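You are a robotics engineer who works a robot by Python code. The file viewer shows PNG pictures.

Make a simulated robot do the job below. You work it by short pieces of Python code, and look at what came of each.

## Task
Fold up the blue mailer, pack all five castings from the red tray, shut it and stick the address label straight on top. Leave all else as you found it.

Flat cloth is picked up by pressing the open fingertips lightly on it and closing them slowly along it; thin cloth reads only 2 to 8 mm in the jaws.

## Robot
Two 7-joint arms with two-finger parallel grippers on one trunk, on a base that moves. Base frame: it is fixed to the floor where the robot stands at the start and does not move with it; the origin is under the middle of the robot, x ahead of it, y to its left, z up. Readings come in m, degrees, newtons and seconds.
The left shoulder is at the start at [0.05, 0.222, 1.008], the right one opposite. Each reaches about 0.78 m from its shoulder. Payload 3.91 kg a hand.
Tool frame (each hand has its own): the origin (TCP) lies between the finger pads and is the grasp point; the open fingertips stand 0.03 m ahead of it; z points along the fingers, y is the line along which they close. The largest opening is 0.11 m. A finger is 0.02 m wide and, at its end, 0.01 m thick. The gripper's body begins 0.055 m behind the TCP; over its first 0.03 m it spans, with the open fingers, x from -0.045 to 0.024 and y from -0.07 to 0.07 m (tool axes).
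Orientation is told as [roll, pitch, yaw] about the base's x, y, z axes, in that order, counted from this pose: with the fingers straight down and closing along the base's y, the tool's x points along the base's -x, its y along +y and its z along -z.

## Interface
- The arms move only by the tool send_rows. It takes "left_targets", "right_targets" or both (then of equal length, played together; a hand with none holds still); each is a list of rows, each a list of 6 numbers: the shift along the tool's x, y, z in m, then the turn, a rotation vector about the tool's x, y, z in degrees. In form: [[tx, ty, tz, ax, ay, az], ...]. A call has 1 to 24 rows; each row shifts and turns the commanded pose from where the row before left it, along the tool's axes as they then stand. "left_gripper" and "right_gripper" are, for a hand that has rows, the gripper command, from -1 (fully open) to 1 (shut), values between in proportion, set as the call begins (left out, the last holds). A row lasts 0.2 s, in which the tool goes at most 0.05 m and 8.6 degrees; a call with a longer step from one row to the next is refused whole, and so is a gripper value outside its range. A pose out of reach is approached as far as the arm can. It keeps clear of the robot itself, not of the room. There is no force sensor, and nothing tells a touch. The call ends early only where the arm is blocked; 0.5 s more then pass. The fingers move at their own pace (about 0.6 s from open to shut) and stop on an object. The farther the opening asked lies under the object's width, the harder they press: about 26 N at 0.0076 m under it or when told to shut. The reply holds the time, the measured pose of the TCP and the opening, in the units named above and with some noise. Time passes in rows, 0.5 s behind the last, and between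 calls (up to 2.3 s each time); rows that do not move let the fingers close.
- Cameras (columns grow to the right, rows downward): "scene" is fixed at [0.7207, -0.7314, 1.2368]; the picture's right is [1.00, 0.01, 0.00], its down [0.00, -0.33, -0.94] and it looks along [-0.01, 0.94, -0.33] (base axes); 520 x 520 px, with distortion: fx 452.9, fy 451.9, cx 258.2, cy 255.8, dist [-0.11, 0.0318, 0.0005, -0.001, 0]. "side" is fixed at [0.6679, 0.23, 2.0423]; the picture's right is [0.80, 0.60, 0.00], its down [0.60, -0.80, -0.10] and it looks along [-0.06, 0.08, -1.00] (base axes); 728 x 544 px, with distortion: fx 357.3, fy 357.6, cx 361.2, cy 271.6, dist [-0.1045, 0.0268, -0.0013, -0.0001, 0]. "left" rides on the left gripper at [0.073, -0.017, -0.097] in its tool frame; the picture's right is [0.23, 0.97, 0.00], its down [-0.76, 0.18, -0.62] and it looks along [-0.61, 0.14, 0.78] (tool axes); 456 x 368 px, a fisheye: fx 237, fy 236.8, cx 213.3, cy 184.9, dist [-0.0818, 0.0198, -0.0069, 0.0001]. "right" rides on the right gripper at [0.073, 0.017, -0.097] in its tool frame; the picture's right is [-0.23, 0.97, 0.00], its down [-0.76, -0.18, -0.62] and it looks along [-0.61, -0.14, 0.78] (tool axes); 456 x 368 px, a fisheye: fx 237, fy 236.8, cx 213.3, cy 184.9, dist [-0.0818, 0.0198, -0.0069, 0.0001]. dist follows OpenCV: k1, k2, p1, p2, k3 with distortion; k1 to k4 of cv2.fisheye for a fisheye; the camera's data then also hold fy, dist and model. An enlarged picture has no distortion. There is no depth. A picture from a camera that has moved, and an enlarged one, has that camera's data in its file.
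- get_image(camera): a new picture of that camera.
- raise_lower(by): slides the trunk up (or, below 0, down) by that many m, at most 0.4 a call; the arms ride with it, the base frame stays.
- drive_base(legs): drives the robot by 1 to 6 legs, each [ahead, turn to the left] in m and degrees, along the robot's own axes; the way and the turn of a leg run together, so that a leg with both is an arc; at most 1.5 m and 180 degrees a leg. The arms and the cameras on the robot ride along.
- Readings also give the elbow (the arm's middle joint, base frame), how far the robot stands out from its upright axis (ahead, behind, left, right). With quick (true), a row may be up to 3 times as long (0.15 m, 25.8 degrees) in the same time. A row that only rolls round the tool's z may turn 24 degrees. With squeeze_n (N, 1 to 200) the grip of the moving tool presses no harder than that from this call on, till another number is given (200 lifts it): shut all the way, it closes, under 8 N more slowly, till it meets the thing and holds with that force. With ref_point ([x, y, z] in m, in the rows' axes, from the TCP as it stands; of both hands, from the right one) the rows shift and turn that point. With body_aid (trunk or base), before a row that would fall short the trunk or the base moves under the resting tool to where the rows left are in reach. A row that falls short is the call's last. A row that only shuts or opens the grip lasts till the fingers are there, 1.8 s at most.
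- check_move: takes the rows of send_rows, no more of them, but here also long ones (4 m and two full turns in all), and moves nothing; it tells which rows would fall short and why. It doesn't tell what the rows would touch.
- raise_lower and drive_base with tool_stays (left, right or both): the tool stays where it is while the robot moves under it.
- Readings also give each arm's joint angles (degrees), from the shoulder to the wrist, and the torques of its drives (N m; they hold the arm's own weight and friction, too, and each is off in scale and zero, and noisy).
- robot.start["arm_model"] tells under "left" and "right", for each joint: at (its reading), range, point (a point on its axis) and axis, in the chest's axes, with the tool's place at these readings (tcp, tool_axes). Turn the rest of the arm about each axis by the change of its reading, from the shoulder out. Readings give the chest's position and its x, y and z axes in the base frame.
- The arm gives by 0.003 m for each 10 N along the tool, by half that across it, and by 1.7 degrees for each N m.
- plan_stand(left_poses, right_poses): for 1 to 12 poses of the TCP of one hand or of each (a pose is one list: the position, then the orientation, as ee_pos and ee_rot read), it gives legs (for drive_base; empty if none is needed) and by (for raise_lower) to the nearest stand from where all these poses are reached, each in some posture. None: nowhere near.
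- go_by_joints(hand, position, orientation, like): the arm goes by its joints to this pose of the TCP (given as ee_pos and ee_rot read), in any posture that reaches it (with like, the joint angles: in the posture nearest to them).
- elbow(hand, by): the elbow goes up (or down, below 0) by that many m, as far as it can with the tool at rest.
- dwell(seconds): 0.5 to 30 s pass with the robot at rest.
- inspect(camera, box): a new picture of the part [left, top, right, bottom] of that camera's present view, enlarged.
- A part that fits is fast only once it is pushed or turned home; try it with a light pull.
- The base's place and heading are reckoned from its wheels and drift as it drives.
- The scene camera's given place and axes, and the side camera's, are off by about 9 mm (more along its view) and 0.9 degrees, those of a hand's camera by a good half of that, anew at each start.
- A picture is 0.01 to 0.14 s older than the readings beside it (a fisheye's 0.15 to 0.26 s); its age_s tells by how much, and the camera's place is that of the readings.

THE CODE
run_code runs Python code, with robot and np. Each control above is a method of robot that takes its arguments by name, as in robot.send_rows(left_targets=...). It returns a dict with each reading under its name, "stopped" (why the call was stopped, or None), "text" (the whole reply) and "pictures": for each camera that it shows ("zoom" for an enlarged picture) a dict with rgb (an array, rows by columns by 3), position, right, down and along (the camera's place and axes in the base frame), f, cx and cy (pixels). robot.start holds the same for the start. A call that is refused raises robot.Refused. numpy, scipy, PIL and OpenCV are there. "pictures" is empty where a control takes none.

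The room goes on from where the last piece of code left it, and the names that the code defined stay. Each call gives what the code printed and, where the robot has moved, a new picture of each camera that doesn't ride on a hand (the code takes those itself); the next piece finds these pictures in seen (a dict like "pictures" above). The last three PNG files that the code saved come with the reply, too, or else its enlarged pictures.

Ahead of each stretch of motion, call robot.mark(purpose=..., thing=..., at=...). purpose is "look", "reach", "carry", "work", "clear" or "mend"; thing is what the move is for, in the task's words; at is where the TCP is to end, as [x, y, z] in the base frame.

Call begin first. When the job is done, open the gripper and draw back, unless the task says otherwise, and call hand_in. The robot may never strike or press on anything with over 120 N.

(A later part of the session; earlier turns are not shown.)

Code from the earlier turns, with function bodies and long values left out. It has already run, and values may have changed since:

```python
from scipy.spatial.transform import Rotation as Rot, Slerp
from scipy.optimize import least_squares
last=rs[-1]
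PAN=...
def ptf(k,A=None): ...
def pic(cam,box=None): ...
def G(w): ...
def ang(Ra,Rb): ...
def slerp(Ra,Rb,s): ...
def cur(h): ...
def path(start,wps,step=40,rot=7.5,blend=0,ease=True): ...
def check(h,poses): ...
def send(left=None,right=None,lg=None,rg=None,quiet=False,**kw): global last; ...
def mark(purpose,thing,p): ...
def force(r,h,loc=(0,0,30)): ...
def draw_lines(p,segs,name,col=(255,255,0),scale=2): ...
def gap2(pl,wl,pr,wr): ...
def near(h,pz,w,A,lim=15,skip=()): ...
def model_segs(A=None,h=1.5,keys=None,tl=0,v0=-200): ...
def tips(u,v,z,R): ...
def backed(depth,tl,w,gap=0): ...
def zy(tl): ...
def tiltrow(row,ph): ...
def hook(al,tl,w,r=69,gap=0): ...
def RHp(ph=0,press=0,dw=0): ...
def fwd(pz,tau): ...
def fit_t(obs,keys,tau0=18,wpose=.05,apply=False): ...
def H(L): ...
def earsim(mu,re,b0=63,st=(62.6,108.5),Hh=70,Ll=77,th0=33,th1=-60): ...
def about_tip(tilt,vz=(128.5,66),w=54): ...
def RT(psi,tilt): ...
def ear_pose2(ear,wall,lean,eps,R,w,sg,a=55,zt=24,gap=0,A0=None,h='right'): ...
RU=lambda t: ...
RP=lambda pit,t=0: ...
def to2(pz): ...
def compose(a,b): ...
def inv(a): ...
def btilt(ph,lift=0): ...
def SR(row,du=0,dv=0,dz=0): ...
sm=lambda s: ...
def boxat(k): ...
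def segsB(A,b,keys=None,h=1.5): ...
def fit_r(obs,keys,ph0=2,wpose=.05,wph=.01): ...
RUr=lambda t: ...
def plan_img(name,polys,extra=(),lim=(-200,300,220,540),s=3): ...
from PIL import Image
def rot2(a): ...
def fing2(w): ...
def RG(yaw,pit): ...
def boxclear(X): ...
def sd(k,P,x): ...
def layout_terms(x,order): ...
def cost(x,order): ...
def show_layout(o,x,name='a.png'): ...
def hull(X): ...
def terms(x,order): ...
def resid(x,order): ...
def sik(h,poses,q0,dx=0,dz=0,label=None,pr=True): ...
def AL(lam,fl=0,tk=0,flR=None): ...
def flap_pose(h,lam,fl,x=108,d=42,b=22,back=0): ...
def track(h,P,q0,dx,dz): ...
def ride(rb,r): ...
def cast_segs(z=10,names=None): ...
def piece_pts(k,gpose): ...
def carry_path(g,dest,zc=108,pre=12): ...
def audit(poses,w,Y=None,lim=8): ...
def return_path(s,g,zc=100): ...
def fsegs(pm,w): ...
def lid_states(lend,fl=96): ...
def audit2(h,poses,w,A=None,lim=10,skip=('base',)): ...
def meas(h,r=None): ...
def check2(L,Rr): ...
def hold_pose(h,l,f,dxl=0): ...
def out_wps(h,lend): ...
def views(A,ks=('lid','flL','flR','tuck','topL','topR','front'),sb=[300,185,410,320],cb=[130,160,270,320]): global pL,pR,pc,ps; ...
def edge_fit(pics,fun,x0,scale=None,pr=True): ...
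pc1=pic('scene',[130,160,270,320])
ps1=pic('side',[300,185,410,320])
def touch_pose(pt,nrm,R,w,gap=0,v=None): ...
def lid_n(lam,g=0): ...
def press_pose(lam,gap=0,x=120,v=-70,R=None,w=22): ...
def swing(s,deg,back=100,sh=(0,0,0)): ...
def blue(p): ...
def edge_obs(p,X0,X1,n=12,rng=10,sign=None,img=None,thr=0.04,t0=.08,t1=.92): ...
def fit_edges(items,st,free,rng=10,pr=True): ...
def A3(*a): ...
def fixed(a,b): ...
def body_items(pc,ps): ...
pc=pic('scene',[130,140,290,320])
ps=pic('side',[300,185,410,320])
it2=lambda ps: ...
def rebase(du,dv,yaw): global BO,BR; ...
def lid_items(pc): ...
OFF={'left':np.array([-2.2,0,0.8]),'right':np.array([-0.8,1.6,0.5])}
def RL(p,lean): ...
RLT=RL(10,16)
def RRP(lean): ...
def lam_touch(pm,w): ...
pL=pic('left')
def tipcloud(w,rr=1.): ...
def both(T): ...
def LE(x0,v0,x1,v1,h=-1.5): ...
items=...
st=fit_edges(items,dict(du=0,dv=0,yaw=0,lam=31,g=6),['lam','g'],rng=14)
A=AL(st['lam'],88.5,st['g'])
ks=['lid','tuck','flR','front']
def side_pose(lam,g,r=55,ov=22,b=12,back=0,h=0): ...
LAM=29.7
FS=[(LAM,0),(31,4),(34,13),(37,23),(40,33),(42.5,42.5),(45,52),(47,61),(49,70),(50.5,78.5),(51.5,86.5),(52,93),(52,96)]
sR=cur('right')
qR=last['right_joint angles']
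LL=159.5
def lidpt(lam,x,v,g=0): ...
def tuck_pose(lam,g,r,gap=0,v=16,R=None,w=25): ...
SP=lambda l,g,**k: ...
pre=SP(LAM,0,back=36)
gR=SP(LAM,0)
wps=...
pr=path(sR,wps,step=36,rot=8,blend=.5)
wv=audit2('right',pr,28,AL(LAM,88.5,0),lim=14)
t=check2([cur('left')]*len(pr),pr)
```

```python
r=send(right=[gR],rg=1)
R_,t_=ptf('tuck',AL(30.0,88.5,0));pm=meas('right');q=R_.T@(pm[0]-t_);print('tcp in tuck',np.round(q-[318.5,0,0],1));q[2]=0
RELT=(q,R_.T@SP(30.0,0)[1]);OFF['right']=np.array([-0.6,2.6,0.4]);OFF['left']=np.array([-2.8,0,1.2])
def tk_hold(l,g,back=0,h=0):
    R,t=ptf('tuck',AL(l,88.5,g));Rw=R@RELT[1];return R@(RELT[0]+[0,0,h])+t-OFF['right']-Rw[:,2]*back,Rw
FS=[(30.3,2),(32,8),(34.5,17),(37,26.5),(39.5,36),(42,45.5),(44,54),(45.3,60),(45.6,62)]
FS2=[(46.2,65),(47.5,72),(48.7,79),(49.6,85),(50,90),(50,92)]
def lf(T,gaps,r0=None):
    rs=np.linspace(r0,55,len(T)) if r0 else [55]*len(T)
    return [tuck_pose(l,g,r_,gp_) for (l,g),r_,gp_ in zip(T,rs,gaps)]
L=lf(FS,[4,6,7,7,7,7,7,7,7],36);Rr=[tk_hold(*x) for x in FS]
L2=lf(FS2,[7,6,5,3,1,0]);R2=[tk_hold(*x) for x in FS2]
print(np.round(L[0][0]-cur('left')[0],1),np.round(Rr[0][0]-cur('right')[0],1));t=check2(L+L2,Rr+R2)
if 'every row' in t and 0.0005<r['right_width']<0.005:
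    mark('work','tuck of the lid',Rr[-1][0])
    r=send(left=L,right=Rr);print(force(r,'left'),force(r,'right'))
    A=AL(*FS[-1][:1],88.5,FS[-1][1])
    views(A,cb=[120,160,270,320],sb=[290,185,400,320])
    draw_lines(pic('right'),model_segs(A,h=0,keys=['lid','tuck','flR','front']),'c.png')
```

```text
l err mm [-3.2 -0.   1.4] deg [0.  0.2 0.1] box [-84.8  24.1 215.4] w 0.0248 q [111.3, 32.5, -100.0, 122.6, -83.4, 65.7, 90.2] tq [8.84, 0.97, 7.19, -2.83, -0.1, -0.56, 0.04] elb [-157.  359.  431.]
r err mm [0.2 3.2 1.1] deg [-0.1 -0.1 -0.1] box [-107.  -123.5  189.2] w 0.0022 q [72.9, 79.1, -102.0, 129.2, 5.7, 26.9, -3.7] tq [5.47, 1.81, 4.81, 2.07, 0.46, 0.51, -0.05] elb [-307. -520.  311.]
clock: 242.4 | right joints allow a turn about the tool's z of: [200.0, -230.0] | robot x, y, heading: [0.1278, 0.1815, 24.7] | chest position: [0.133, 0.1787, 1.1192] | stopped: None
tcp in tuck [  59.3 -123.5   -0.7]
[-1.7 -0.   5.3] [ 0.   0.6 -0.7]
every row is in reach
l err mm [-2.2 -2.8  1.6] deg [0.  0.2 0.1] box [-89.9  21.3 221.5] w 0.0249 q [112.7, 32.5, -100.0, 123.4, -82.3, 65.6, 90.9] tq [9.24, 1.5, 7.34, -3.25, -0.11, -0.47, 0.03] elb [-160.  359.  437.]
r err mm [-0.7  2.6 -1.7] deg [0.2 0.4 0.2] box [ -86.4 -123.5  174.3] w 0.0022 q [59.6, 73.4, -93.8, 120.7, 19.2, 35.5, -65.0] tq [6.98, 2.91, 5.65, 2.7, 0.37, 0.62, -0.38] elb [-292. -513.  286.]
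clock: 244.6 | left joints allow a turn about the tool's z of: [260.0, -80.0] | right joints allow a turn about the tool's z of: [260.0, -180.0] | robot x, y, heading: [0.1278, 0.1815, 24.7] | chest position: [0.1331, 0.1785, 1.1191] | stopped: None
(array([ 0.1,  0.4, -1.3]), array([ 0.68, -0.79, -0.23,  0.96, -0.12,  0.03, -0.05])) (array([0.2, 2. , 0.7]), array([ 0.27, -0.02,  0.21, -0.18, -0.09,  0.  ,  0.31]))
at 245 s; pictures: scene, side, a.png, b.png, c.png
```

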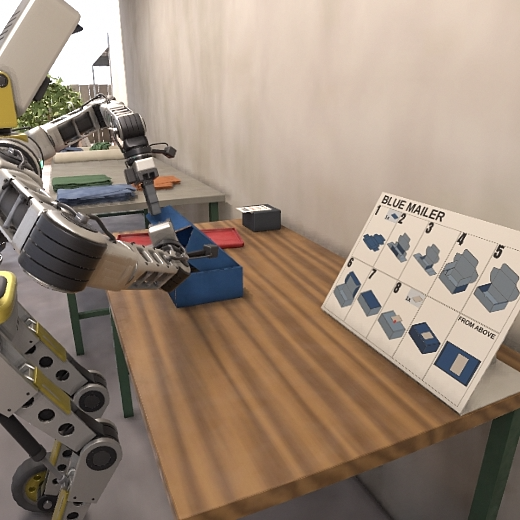

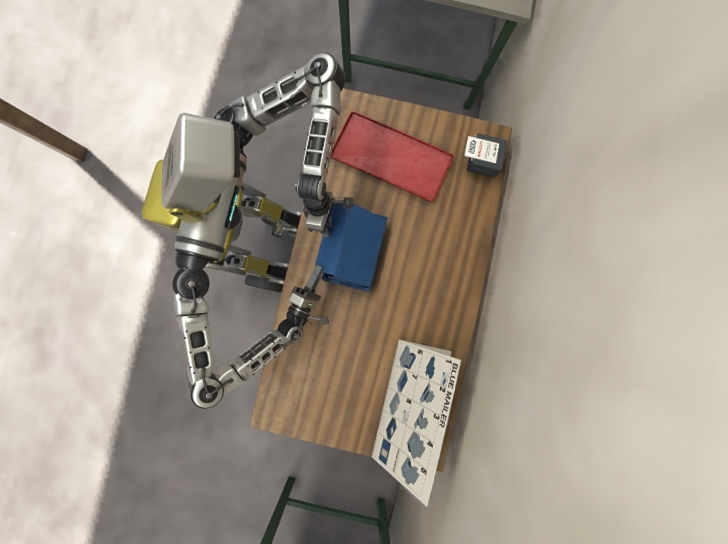

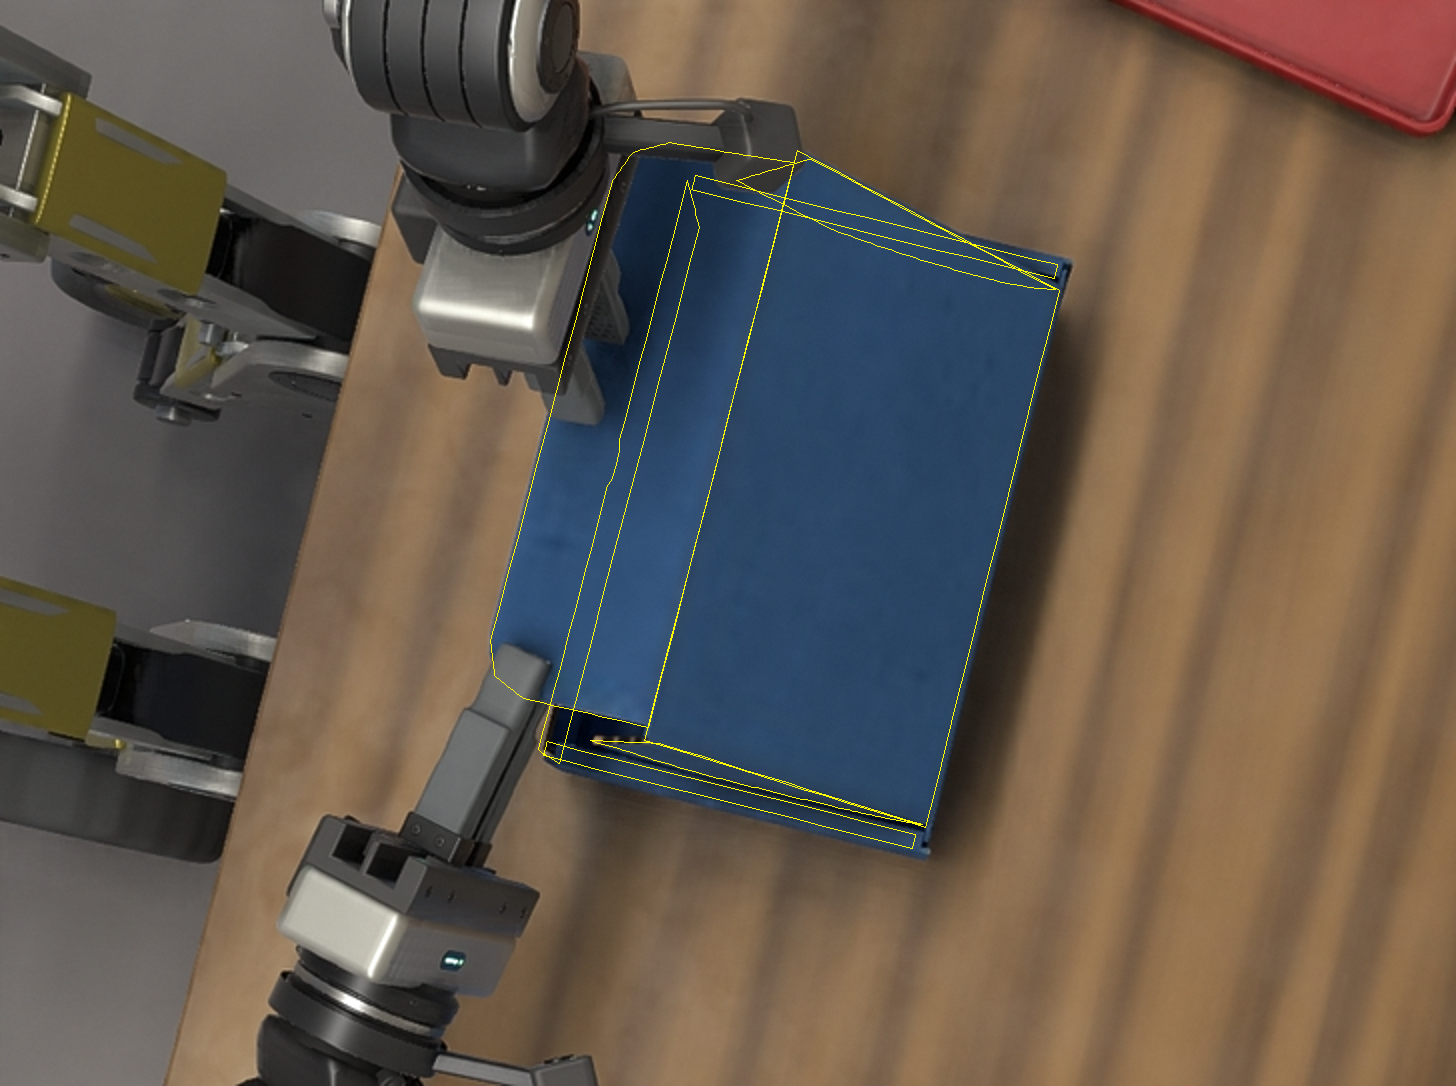

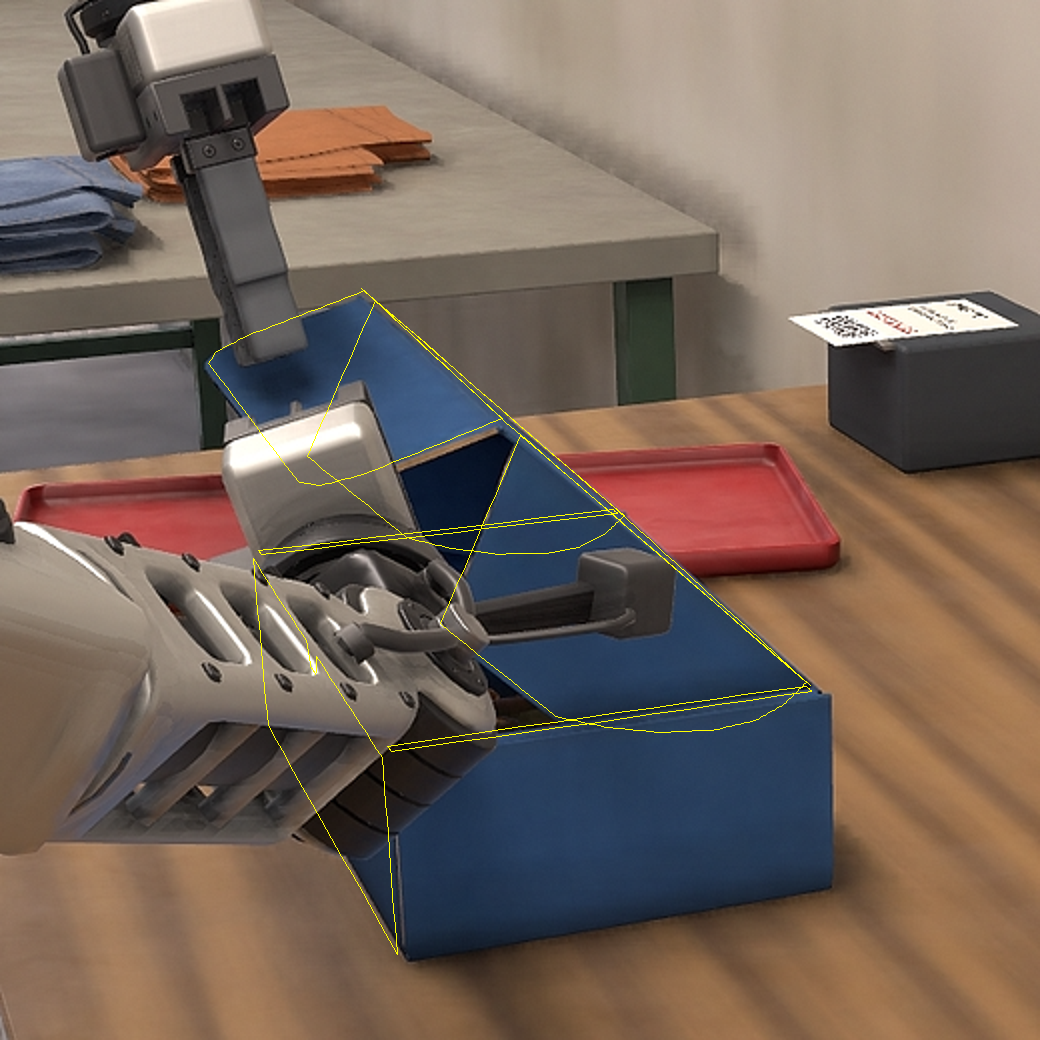

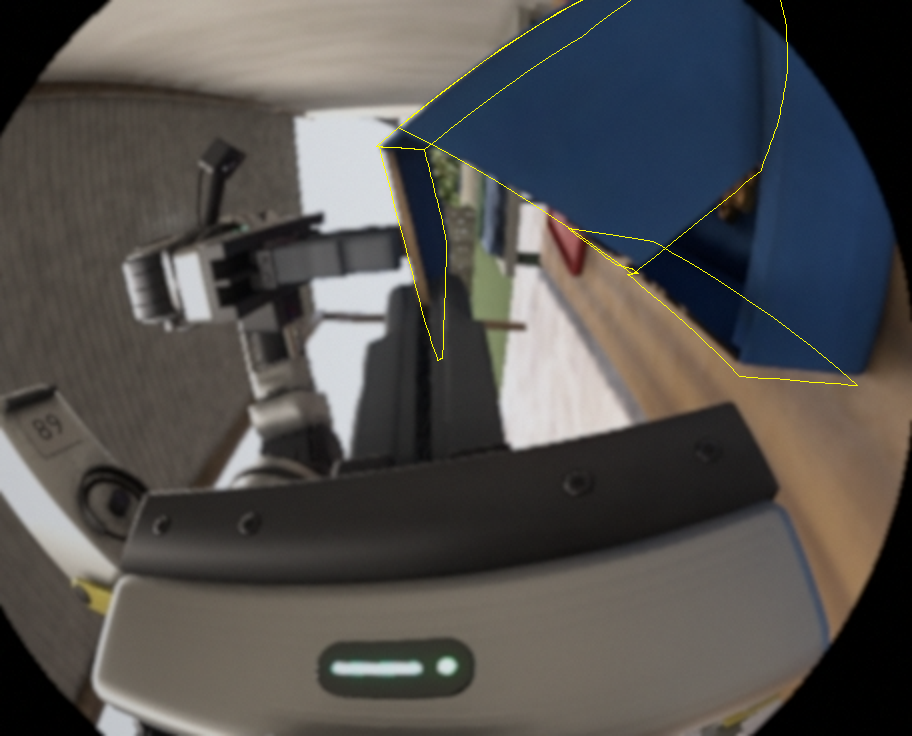

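```python
def it3(pc,ps): return [(pc,fixed((-70,-128.5,0),(82,-128.5,0))),(pc,fixed((82.5,-128.5,5),(82.5,-128.5,78))),(ps,fixed((84,-115,79.5),(84,115,79.5))),(ps,fixed((0,-128.5,2),(80,-128.5,2)))]
b0=fit_edges(it3(pc1,ps1),dict(du=2.6,dv=.2,yaw=1.12),['du','dv','yaw'])
BIAS=np.array([b0['du']-2.6,b0['dv']-.2,b0['yaw']-1.12]);print(np.round(BIAS,2))
def refit(apply=True):
    s_=fit_edges(it3(pc,ps),dict(du=BIAS[0]+1,dv=BIAS[1],yaw=BIAS[2]),['du','dv','yaw'],rng=12)
    d=np.array([s_['du'],s_['dv'],s_['yaw']])-BIAS;print('moved',np.round(d,2))
    if apply: rebase(*d)
refit()
pR=pic('right')
items=[(pc,LE(15,117,150,117)),(pc,LE(165,112,185,112)),(pR,LE(100,-117,150,-117)),(ps,LE(231.5,-85,231.5,-20,0))]
st=fit_edges(items,dict(du=0,dv=0,yaw=0,lam=44.5,g=60),['lam','g'],rng=10)
def inv_hold(pm):
    f=lambda x:np.r_[(tk_hold(x[0],x[1])[0]+OFF['right']-pm[0])[[0,2]]]
    x=least_squares(f,[45,60]).x
    Rr_=tk_hold(*x)[1];return np.round(x,1),np.round(np.degrees(Rot.from_matrix(pm[1]@Rr_.T).as_rotvec()),1)
print('by pinch place',inv_hold(meas('right')))
A=AL(st['lam'],88.5,st['g']);draw_lines(pR,model_segs(A,h=0,keys=['lid','tuck','flR','front']),'c.png');draw_lines(pc,model_segs(A,h=0,keys=['lid','tuck','flR','front']),'b.png')
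```

```text
{'du': 1.87, 'dv': -0.65, 'yaw': 1.81} per edge (n,median mm): [(12, -0.1), (12, -0.4), (12, 0.7), (12, 0.0)]
[-0.73 -0.85  0.69]
{'du': 1.21, 'dv': 0.11, 'yaw': 1.14} per edge (n,median mm): [(12, -0.1), (12, -0.3), (12, 0.6), (12, 0.1)]
moved [1.93 0.96 0.45]
{'lam': 43.65, 'g': 59.94} per edge (n,median mm): [(12, 0.6), (12, 0.5), (12, -0.7), (12, 0.2)]
by pinch place (array([44.2, 59.9]), array([ 0.2, -0.3, -0.2]))
at 245 s; pictures: c.png, b.png
```

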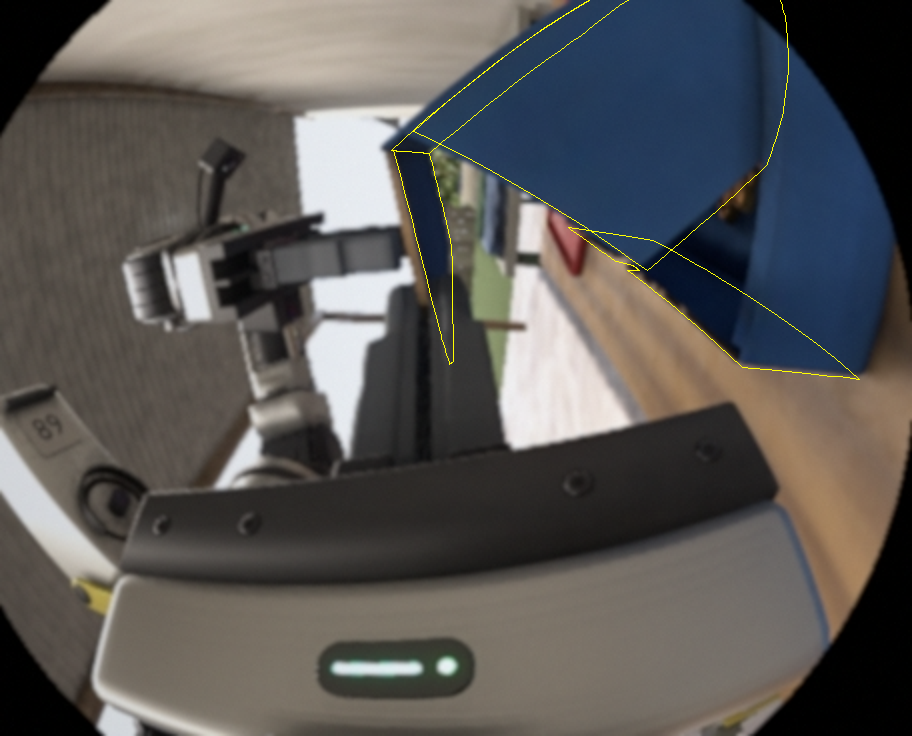

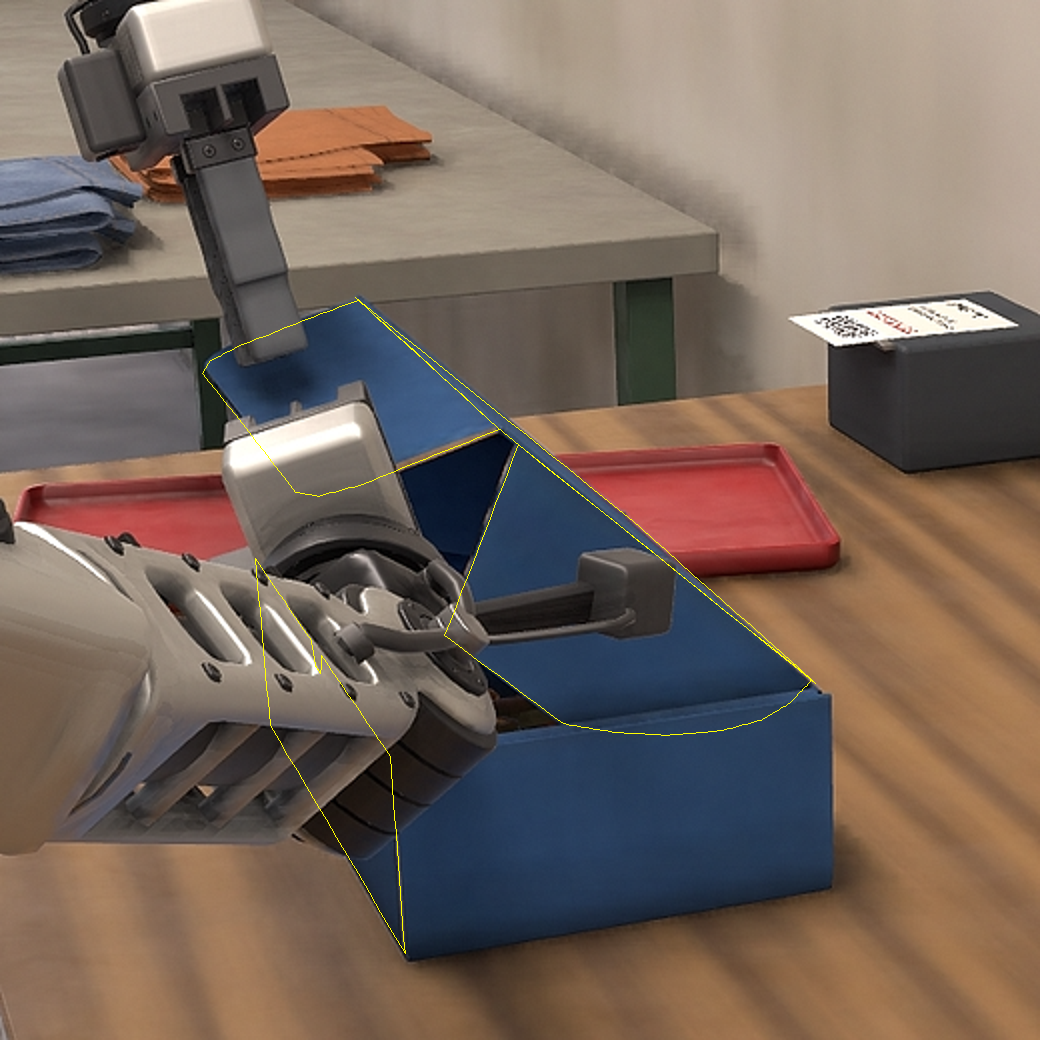

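```python
OFF['left']=np.array([-2.6,-1,1.4]);OFF['right']=np.array([-0.6,2.6,-0.5])
RELT=(RELT[0]+[0,-0.9,0],RELT[1])
FS2=[(44.8,63),(46.4,70),(48,77.5),(49.5,84.5),(50.7,90),(51,92.5)]
L2=[tuck_pose(l,g,56,gp_,v=12) for (l,g),gp_ in zip(FS2,[8,7,5,3,1,-0.5])];R2=[tk_hold(*x) for x in FS2]
print(np.round(L2[0][0]-cur('left')[0],1),np.round(R2[0][0]-cur('right')[0],1));t=check2(L2,R2)
def view2(l,g):
    global ps,pc,pL,pR
    ps=pic('side',[290,185,400,320]);pc=pic('scene',[120,160,270,320]);pL=pic('left');pR=pic('right')
    sg=model_segs(AL(l,88.5,g),h=0,keys=['lid','tuck','flR','front','topR'])
    draw_lines(ps,sg,'a.png');draw_lines(pc,sg,'b.png');draw_lines(pR,sg,'r.png');draw_lines(pL,sg,'l.png')
    im=Image.new('RGB',(1824,736));im.paste(Image.open('l.png'),(0,0));im.paste(Image.open('r.png'),(912,0));im.save('c.png')
if 'every row' in t:
    mark('work','tuck of the lid',R2[-1][0])
    r=send(left=L2,right=R2);print(force(r,'left'),force(r,'right'))
    view2(*FS2[-1]);refit(False);print('by pinch place',inv_hold(meas('right')))
```

```text
[-1.2 -2.7 -2.6] [ 1.9 -0.6 -2.4]
every row is in reach
l err mm [-3.7 -1.1  2. ] deg [0.1 0.2 0.2] box [-71.3  20.  204.6] w 0.0251 q [110.0, 31.3, -101.7, 119.5, -84.7, 64.4, 88.7] tq [9.4, 0.45, 7.1, -2.42, -0.17, -0.53, 0.06] elb [-153.  358.  426.]
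r err mm [-2.1  0.7 -1.9] deg [-0.   0.3  0.2] box [ -64.1 -126.3  162.5] w 0.0022 q [53.7, 66.9, -87.4, 110.1, 16.0, 44.3, -86.3] tq [8.62, 3.36, 6.31, 2.02, 0.6, 0.89, -0.28] elb [-273. -496.  261.]
clock: 246.2 | left joints allow a turn about the tool's z of: [260.0, -80.0] | right joints allow a turn about the tool's z of: [280.0, -150.0] | robot x, y, heading: [0.1278, 0.1815, 24.7] | chest position: [0.133, 0.1788, 1.1191] | stopped: None
(array([-0.5,  1.6,  1.3]), array([ 0.37, -0.18, -0.27,  0.56, -0.06, -0.01, -0.08])) (array([ 0.4,  3.5, -0.6]), array([ 0.01,  0.33,  0.39,  0.45, -0.05, -0.05,  0.23]))
{'du': 0.49, 'dv': -0.82, 'yaw': 1.09} per edge (n,median mm): [(12, 0.0), (12, -0.3), (12, 0.7), (12, 0.1)]
moved [1.21 0.03 0.4 ]
by pinch place (array([50.3, 91.9]), array([-0. ,  0.4,  0.2]))
at 246 s; pictures: scene, side, r.png, l.png, c.png
```

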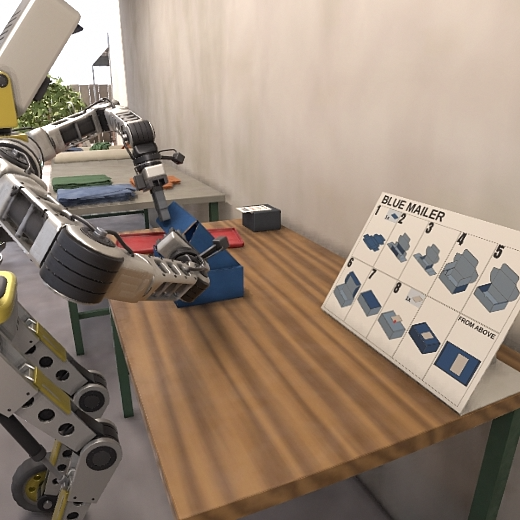

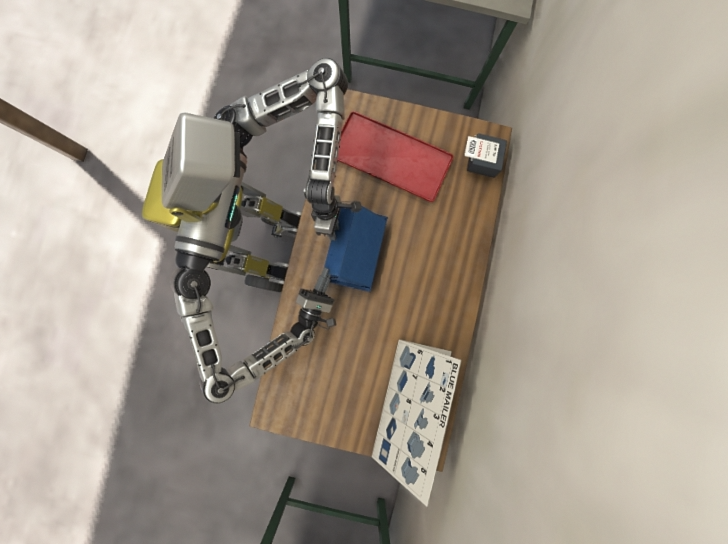

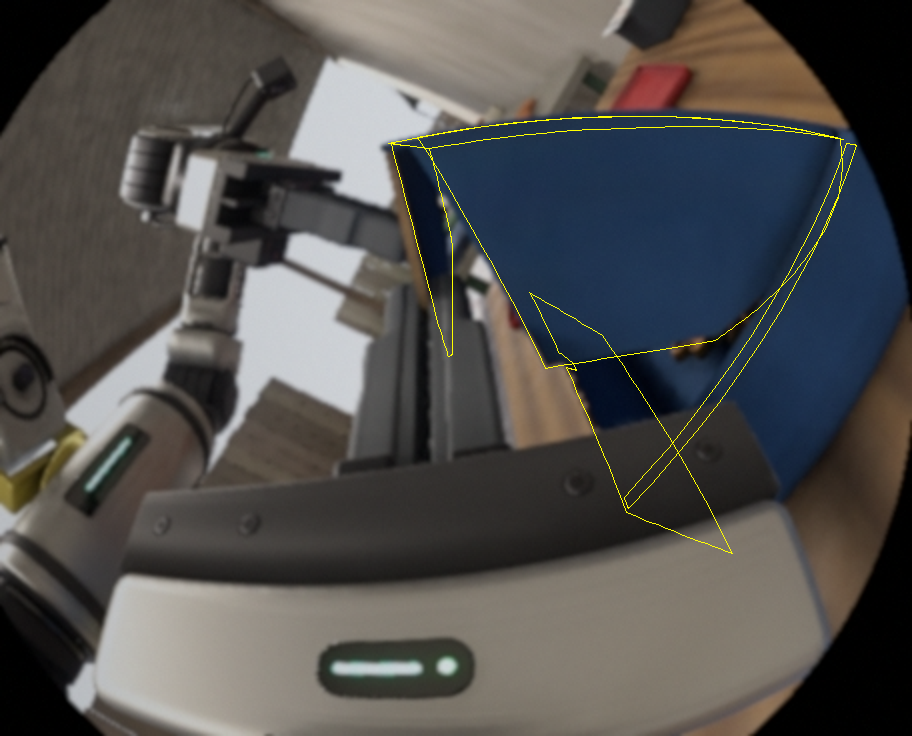

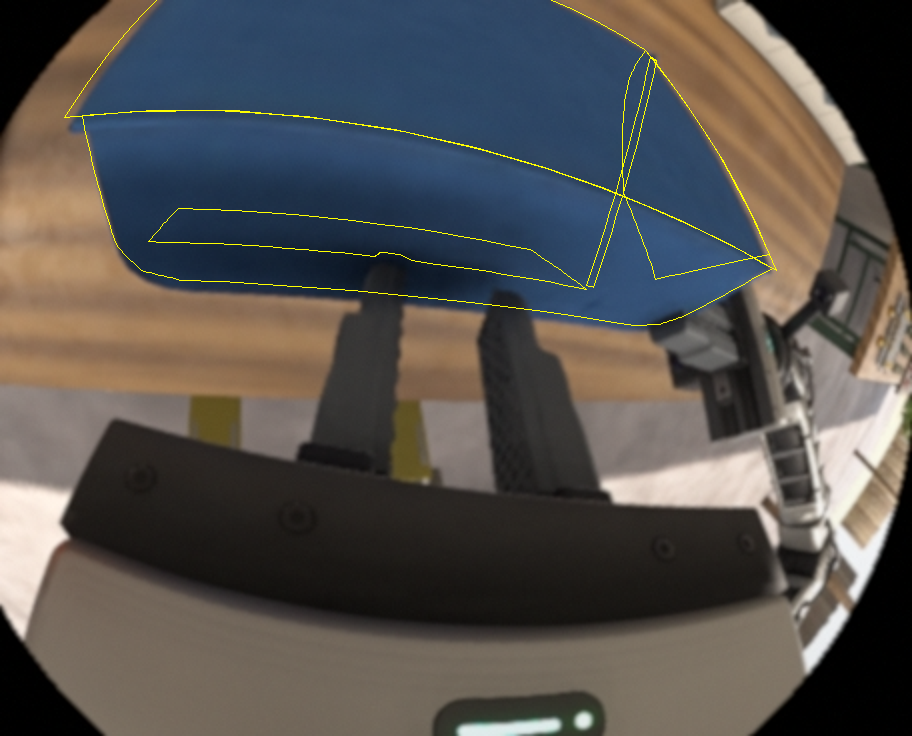

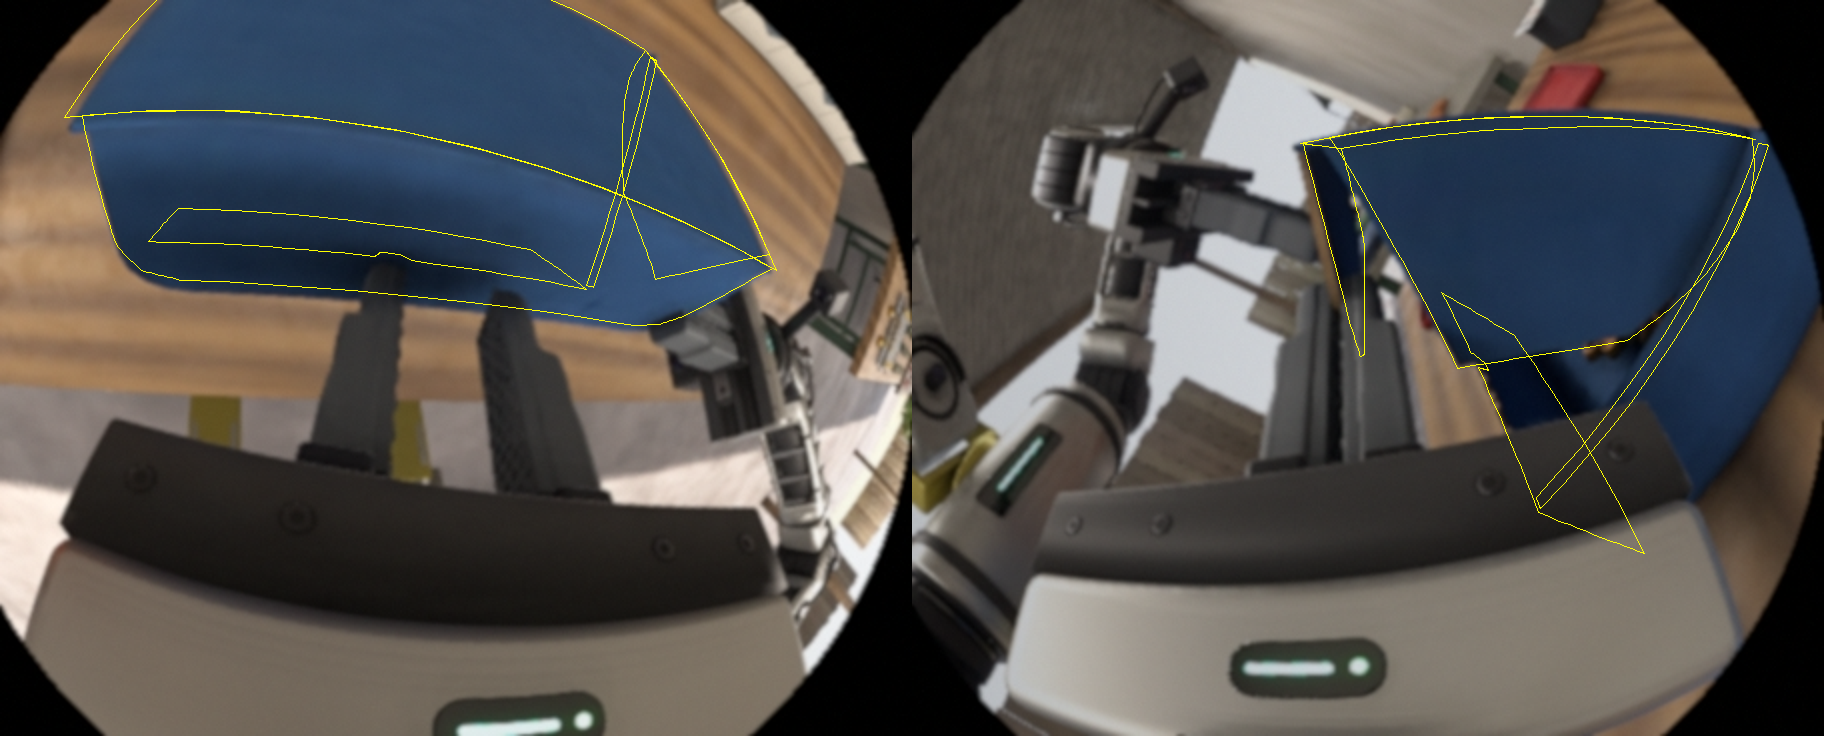

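```python
rebase(1.2,0,0.4);print(inv_hold(meas('right')))
def Rpress(tilt=44,rho=30):
    t=np.radians(tilt);z=np.array([0,np.cos(t),-np.sin(t)]);x=np.cos(np.radians(rho))*np.array([1.,0,0])+np.sin(np.radians(rho))*np.array([0,np.sin(t),np.cos(t)])
    return np.stack([x,np.cross(z,x),z],1)
RPR=Rpress()
PP=lambda l,gap,x=125,v=-22:press_pose(l,gap,x=x,v=v,R=RPR,w=10)
s=cur('right');a=(s[0]-s[1][:,2]*31,s[1]);ta=a[0]+30*a[1][:,2];print(np.round(ta),ang(s[1],RPR))
wps=[(a[0],a[1],13),tips(-40,-138,205,slerp(s[1],RPR,.45)),tips(8,-110,212,slerp(s[1],RPR,.85)),PP(50,20,v=-45),PP(50,9)+(16,)]
pr=[s]+path(s,wps,step=36,rot=8,blend=.5)
sL=cur('left');pl=[(sL[0]-1.2*lid_n(50,91),sL[1])]
A=AL(49.8,88.5,91);wv=audit2('right',pr[4:],10,A,lim=16);t=check2(pl*len(pr),pr);print([gap2(sL,25,x,10) for x in pr[-5:]])
T4=[(49,95,56,0),(47,100,56,-.5),(44,104,56,-1),(40,107,56,-1),(36,109,56,-1),(32,109.5,55,-1),(28,109,52,-1),(24,108,48,-1),(21,107,45,-1)]
L=[tuck_pose(l,g,r_,v=12) for l,g,r_,_ in T4];Rr=[PP(l,gp_) for l,g,r_,gp_ in T4];As=[AL(l,88.5,g) for l,g,_,_ in T4]
check2(pl*4+L,pr[3::3][:3]+[pr[-1]]+Rr);print([gap2(x,25,y,10) for x,y in zip(L,Rr)]);audit2('right',Rr,10,As,lim=16);audit2('left',L,25,As,lim=16)
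audit2('right',[PP(0,0,x=140)],10,AL(0,88.5,90),lim=20)
if 'every row' in t and min([v[0] for v in wv.values()],default=16)>=5:
    mark('reach','lid of the mailer',pr[-1][0])
    r=send(left=pl,right=pr,rg=G(10));print(force(r,'left'),force(r,'right'))
    view2(49.8,91);refit(False)
    draw_lines(ps,model_segs(A,h=0,keys=['lid','tuck','flR','front','topR']),'a.png');draw_lines(pc,model_segs(A,h=0,keys=['lid','tuck','flR','front','topR']),'b.png');Image.open('c.png').copy().save('d.png')
```

```text
(array([49.7, 90. ]), array([-0. , -0.9, -0.2]))
[ -64. -128.  164.] 53.12736363733768
right 10 rows; near: {'fing-lid': (6, 4), 'fing-tuck': (8, 4), 'fing-flR': (7, 4)}
every row is in reach
[109, 89, 74, 62, 55]
every row is in reach
[50, 47, 44, 42, 40, 39, 37, 35, 34]
right 9 rows; near: {'fing-lid': (0, 0), 'fing-tuck': (9, 1)}
left 9 rows; near: {'fing-tuck': (-1, 0), 'fing-lid': (6, 8), 'fing-front': (9, 8)}
right 1 rows; near: {'fing-front': (19, 0), 'fing-lid': (2, 0), 'fing-tuck': (15, 0)}
l err mm [-5.7 -0.8  1.7] deg [0.1 0.3 0.2] box [-73.5  20.8 203.4] w 0.0247 q [109.7, 31.3, -101.9, 119.7, -85.0, 64.2, 88.9] tq [9.48, 1.33, 6.66, -3.71, -0.54, -0.43, -0.02] elb [-151.  359.  426.]
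r err mm [-0.5 -0.2  1. ] deg [-0.1 -0.2 -0.1] box [ 13.5 -46.4 213.5] w 0.0099 q [103.7, 40.9, -107.4, 99.0, -46.9, 44.9, 9.5] tq [12.29, -1.11, 6.28, -0.63, 0.32, -0.61, -0.04] elb [-157. -408.  389.]
clock: 249.4 | left joints allow a turn about the tool's z of: [260.0, -80.0] | right joints allow a turn about the tool's z of: [200.0, -190.0] | robot x, y, heading: [0.1278, 0.1815, 24.7] | chest position: [0.1321, 0.1811, 1.1201] | stopped: None
(array([-2.8,  1.2,  2.1]), array([ 0.42, -0.54, -0.12,  1.07, -0.14,  0.03,  0.  ])) (array([-0.5, -2.5,  2.6]), array([-0.77,  0.09,  1.02, -0.21, -0.04,  0.04, -0.  ]))
{'du': -0.83, 'dv': -1.18, 'yaw': 0.71} per edge (n,median mm): [(12, 0.2), (12, -0.3), (11, 0.4), (3, 0.2)]
moved [-0.1  -0.33  0.02]
at 249 s; pictures: scene, side, a.png, b.png, d.png
```

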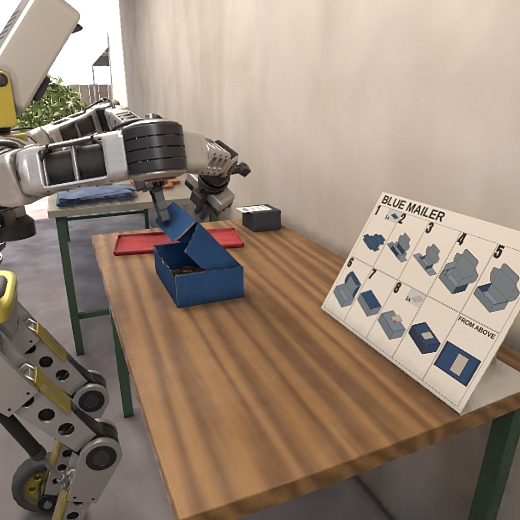

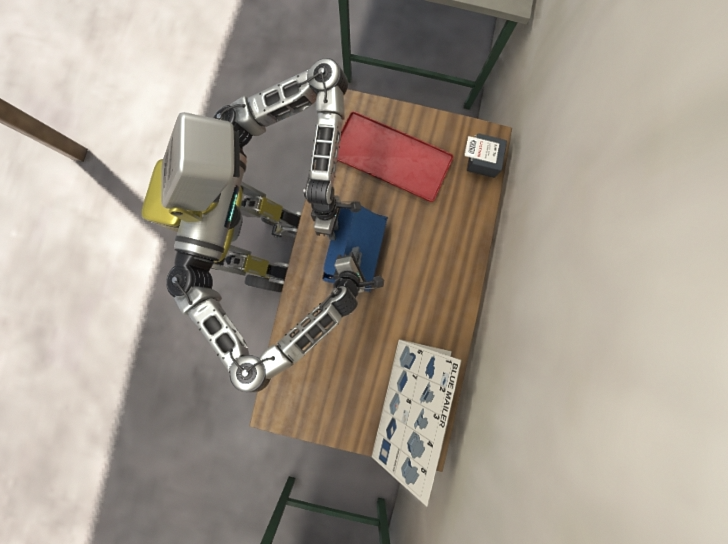

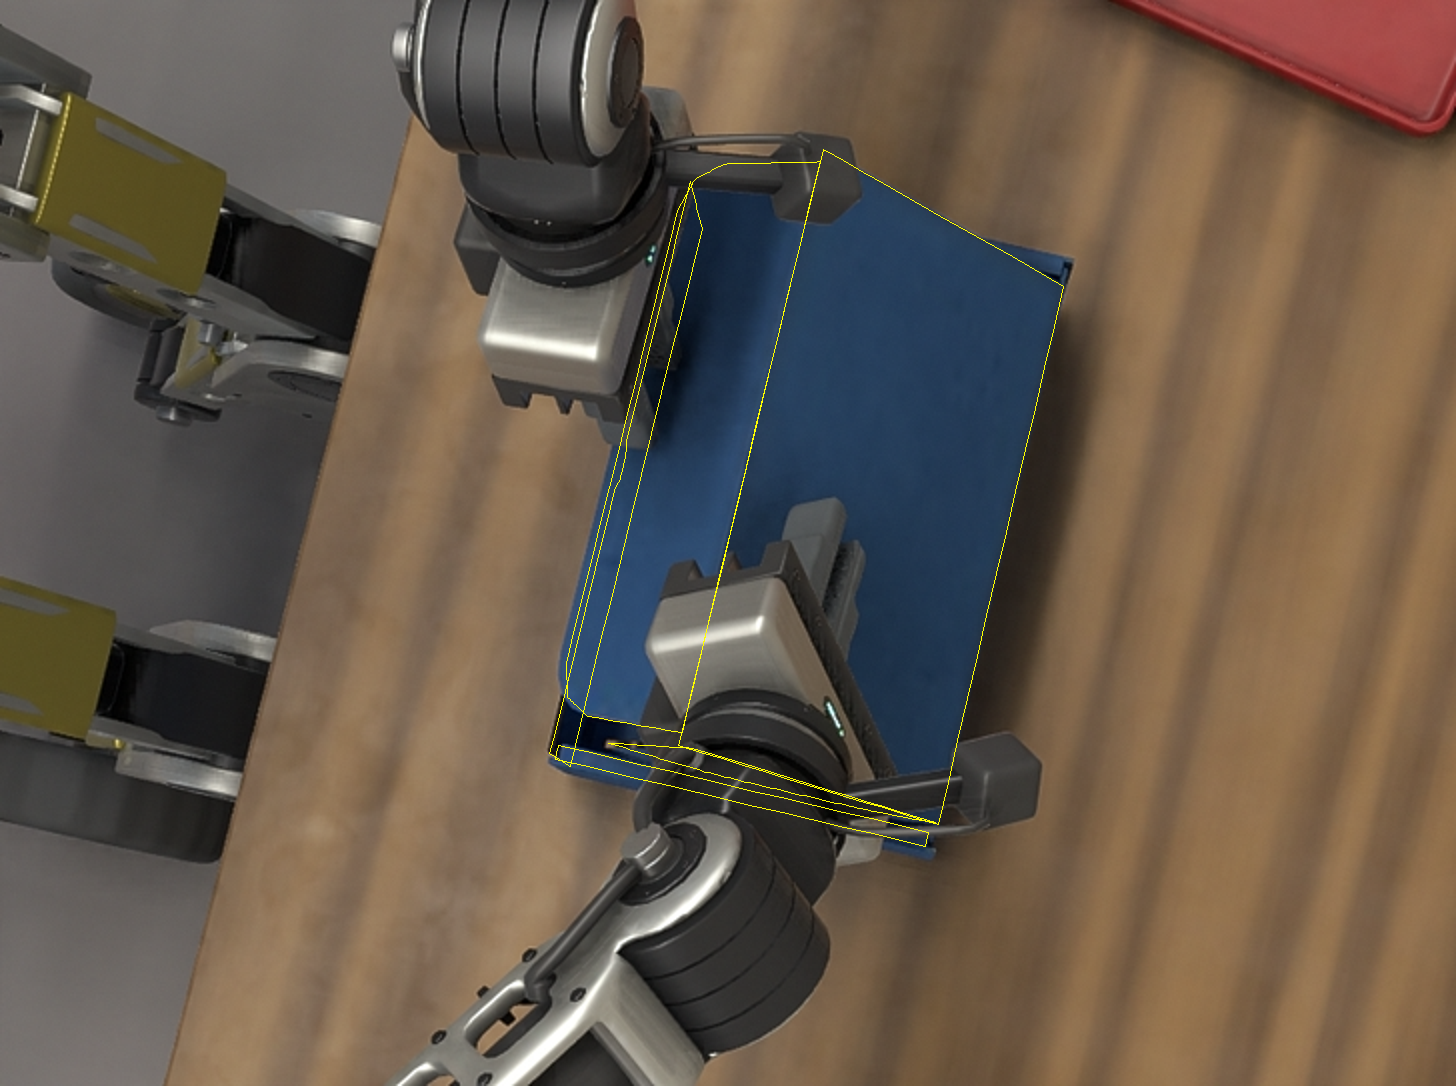

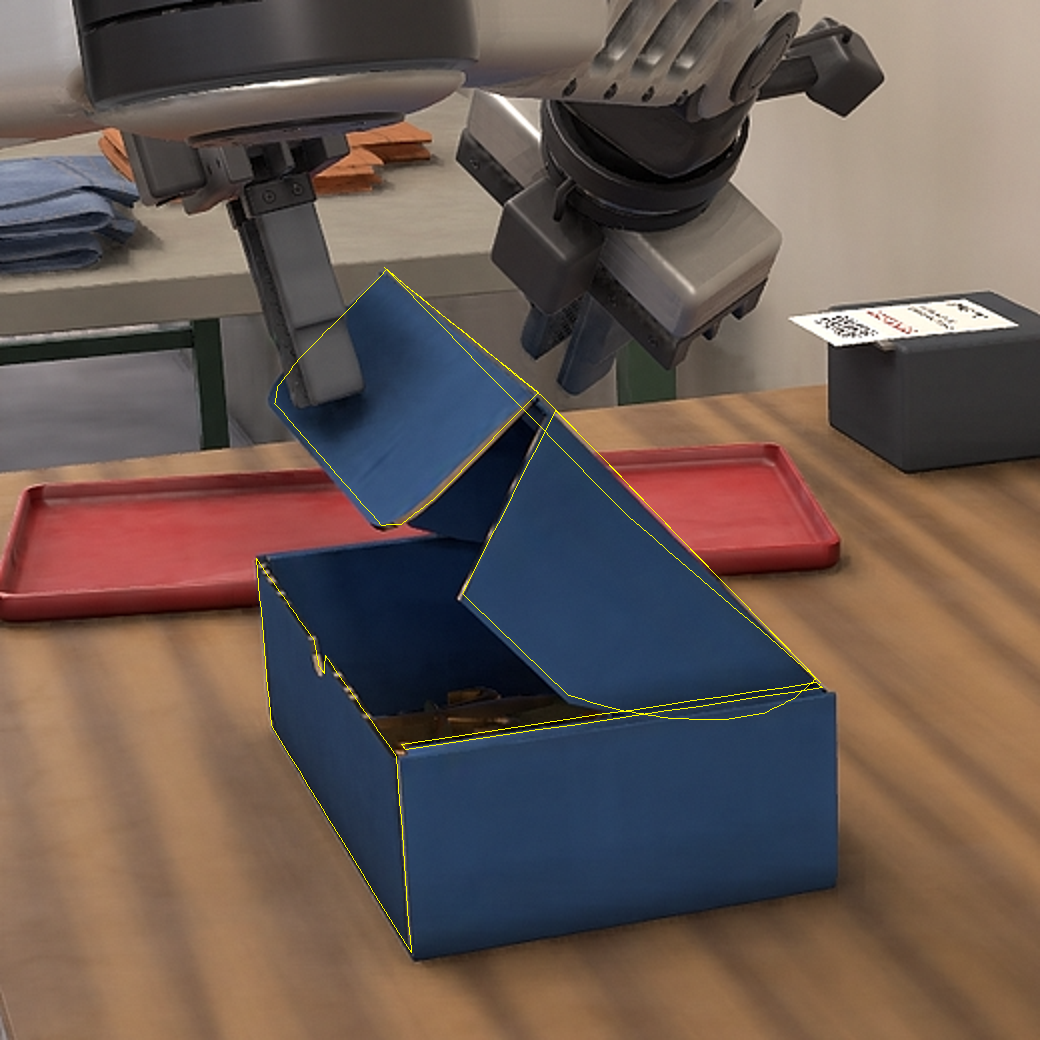

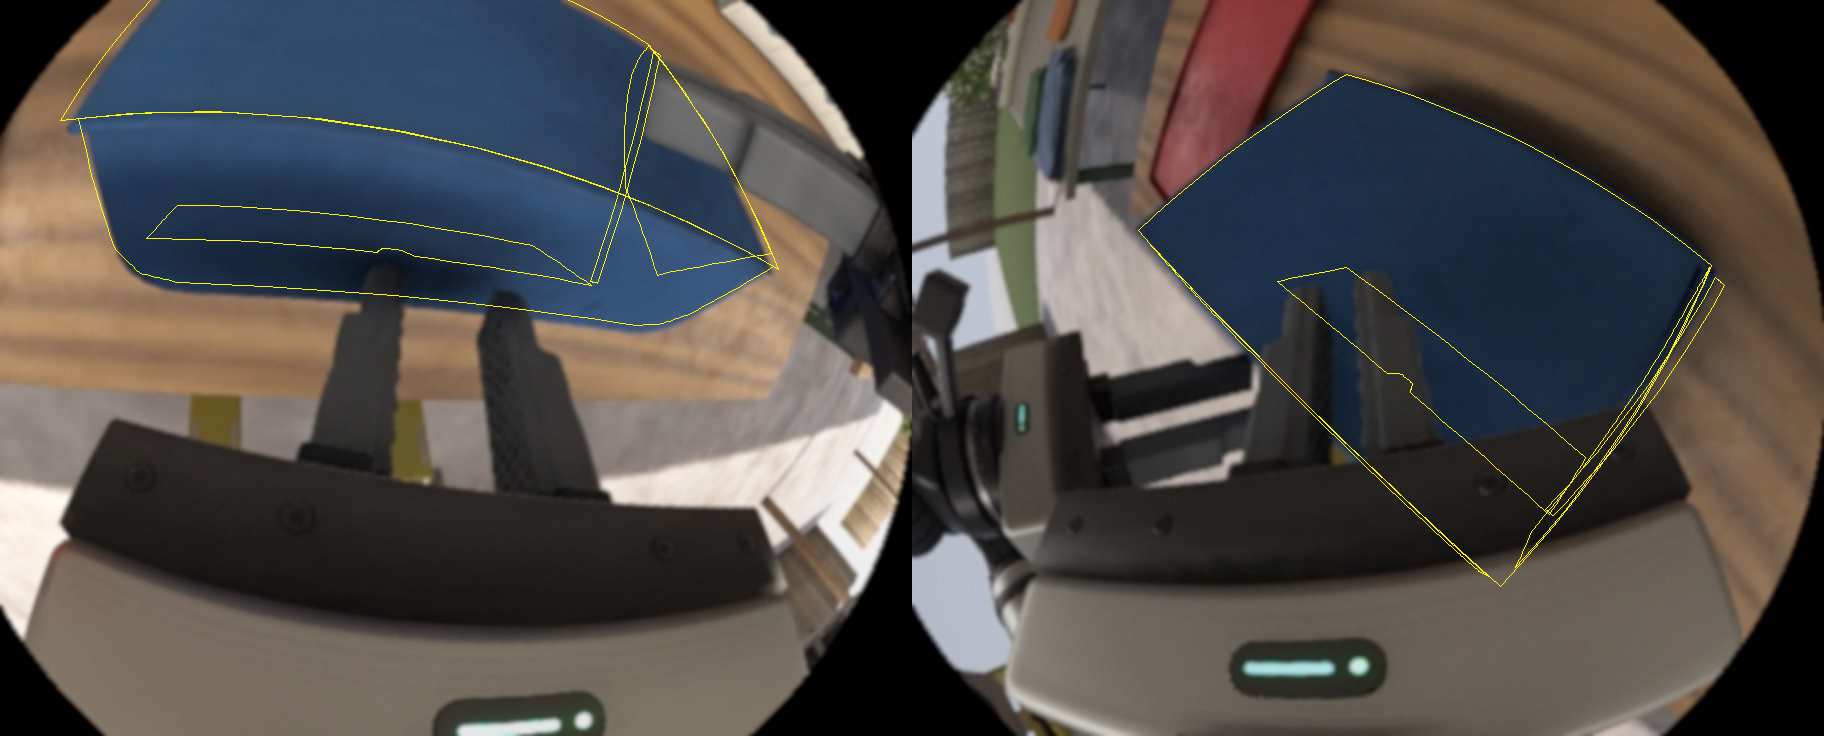

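```python
OFF['left']=np.array([-5.0,-0.8,1.4]);OFF['right']=np.array([-0.3,0,1.2])
T4=[(49.5,90,56,4),(49.3,92.5,56,0.8),(48.3,96,56,0),(46.5,99.5,56,0),(44,102.5,56,-.3),(41,105,56,-.3),(38,107,56,-.3),(35,108.3,56,-.3),(32.7,109,55.5,-.3),(32,109,55,-.3)]
L=[tuck_pose(l,g,r_,v=12) for l,g,r_,_ in T4];Rr=[PP(l,gp_) for l,g,r_,gp_ in T4]
print(np.round(L[0][0]-cur('left')[0],1),np.round(Rr[0][0]-cur('right')[0],1));t=check2(L,Rr)
def view3(l,g,sb=[295,185,405,320],cb=[135,190,260,320]):
    global ps,pc,pL,pR
    ps=pic('side',sb);pc=pic('scene',cb);pL=pic('left');pR=pic('right')
    sg=model_segs(AL(l,88.5,g),h=0,keys=['lid','tuck','flR','front','topR']) if l is not None else []
    draw_lines(pR,sg,'/tmp/r.png');draw_lines(pL,sg,'/tmp/l.png')
    im=Image.new('RGB',(1824,736));im.paste(Image.open('/tmp/l.png'),(0,0));im.paste(Image.open('/tmp/r.png'),(912,0))
    draw_lines(ps,sg,'a.png');draw_lines(pc,sg,'b.png');im.save('c.png')
if 'every row' in t:
    mark('work','tuck of the lid',L[-1][0])
    r=send(left=L,right=Rr);print(force(r,'left'),force(r,'right'))
    view3(32,109)
    now=fit_edges(body_items(pc,ps),dict(du=1.25,dv=0,yaw=0),['du','dv','yaw'],rng=14)
```

```text
[-1.3 -0.7 -0.7] [-5.   2.6 -5.6]
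every row is in reach
l err mm [-4.5 -0.8  1.3] deg [ 0.   0.5 -0.2] box [-80.7  20.1 144.8] w 0.0248 q [103.4, 30.2, -107.0, 121.7, -95.8, 59.6, 93.9] tq [9.99, 1.26, 7.49, -2.93, -0.73, -0.44, 0.03] elb [-139.  352.  398.]
r err mm [ 0.2  0.7 -0.2] deg [ 0.  -0.3 -0.2] box [-21.4 -42.9 178. ] w 0.0099 q [102.7, 43.4, -111.6, 108.3, -52.7, 36.8, 13.6] tq [10.02, -1.7, 5.28, 0.52, 0.37, -0.3, 0.02] elb [-169. -417.  386.]
clock: 251.6 | left joints allow a turn about the tool's z of: [260.0, -80.0] | right joints allow a turn about the tool's z of: [210.0, -200.0] | robot x, y, heading: [0.1278, 0.1815, 24.7] | chest position: [0.1323, 0.181, 1.1201] | stopped: None
(array([-3.6,  1.4,  1.2]), array([ 0.49, -0.49, -0.44,  0.87, -0.12,  0.02, -0.05])) (array([ 1. , -3.9,  4.9]), array([-0.5 , -0.07,  0.99, -0.06, -0.1 ,  0.06, -0.06]))
{'du': 1.1, 'dv': -0.55, 'yaw': 0.06} per edge (n,median mm): [(12, -0.2), (12, 0.3), (12, -0.8), (12, 0.2)]
at 252 s; pictures: scene, side, a.png, b.png, c.png
```

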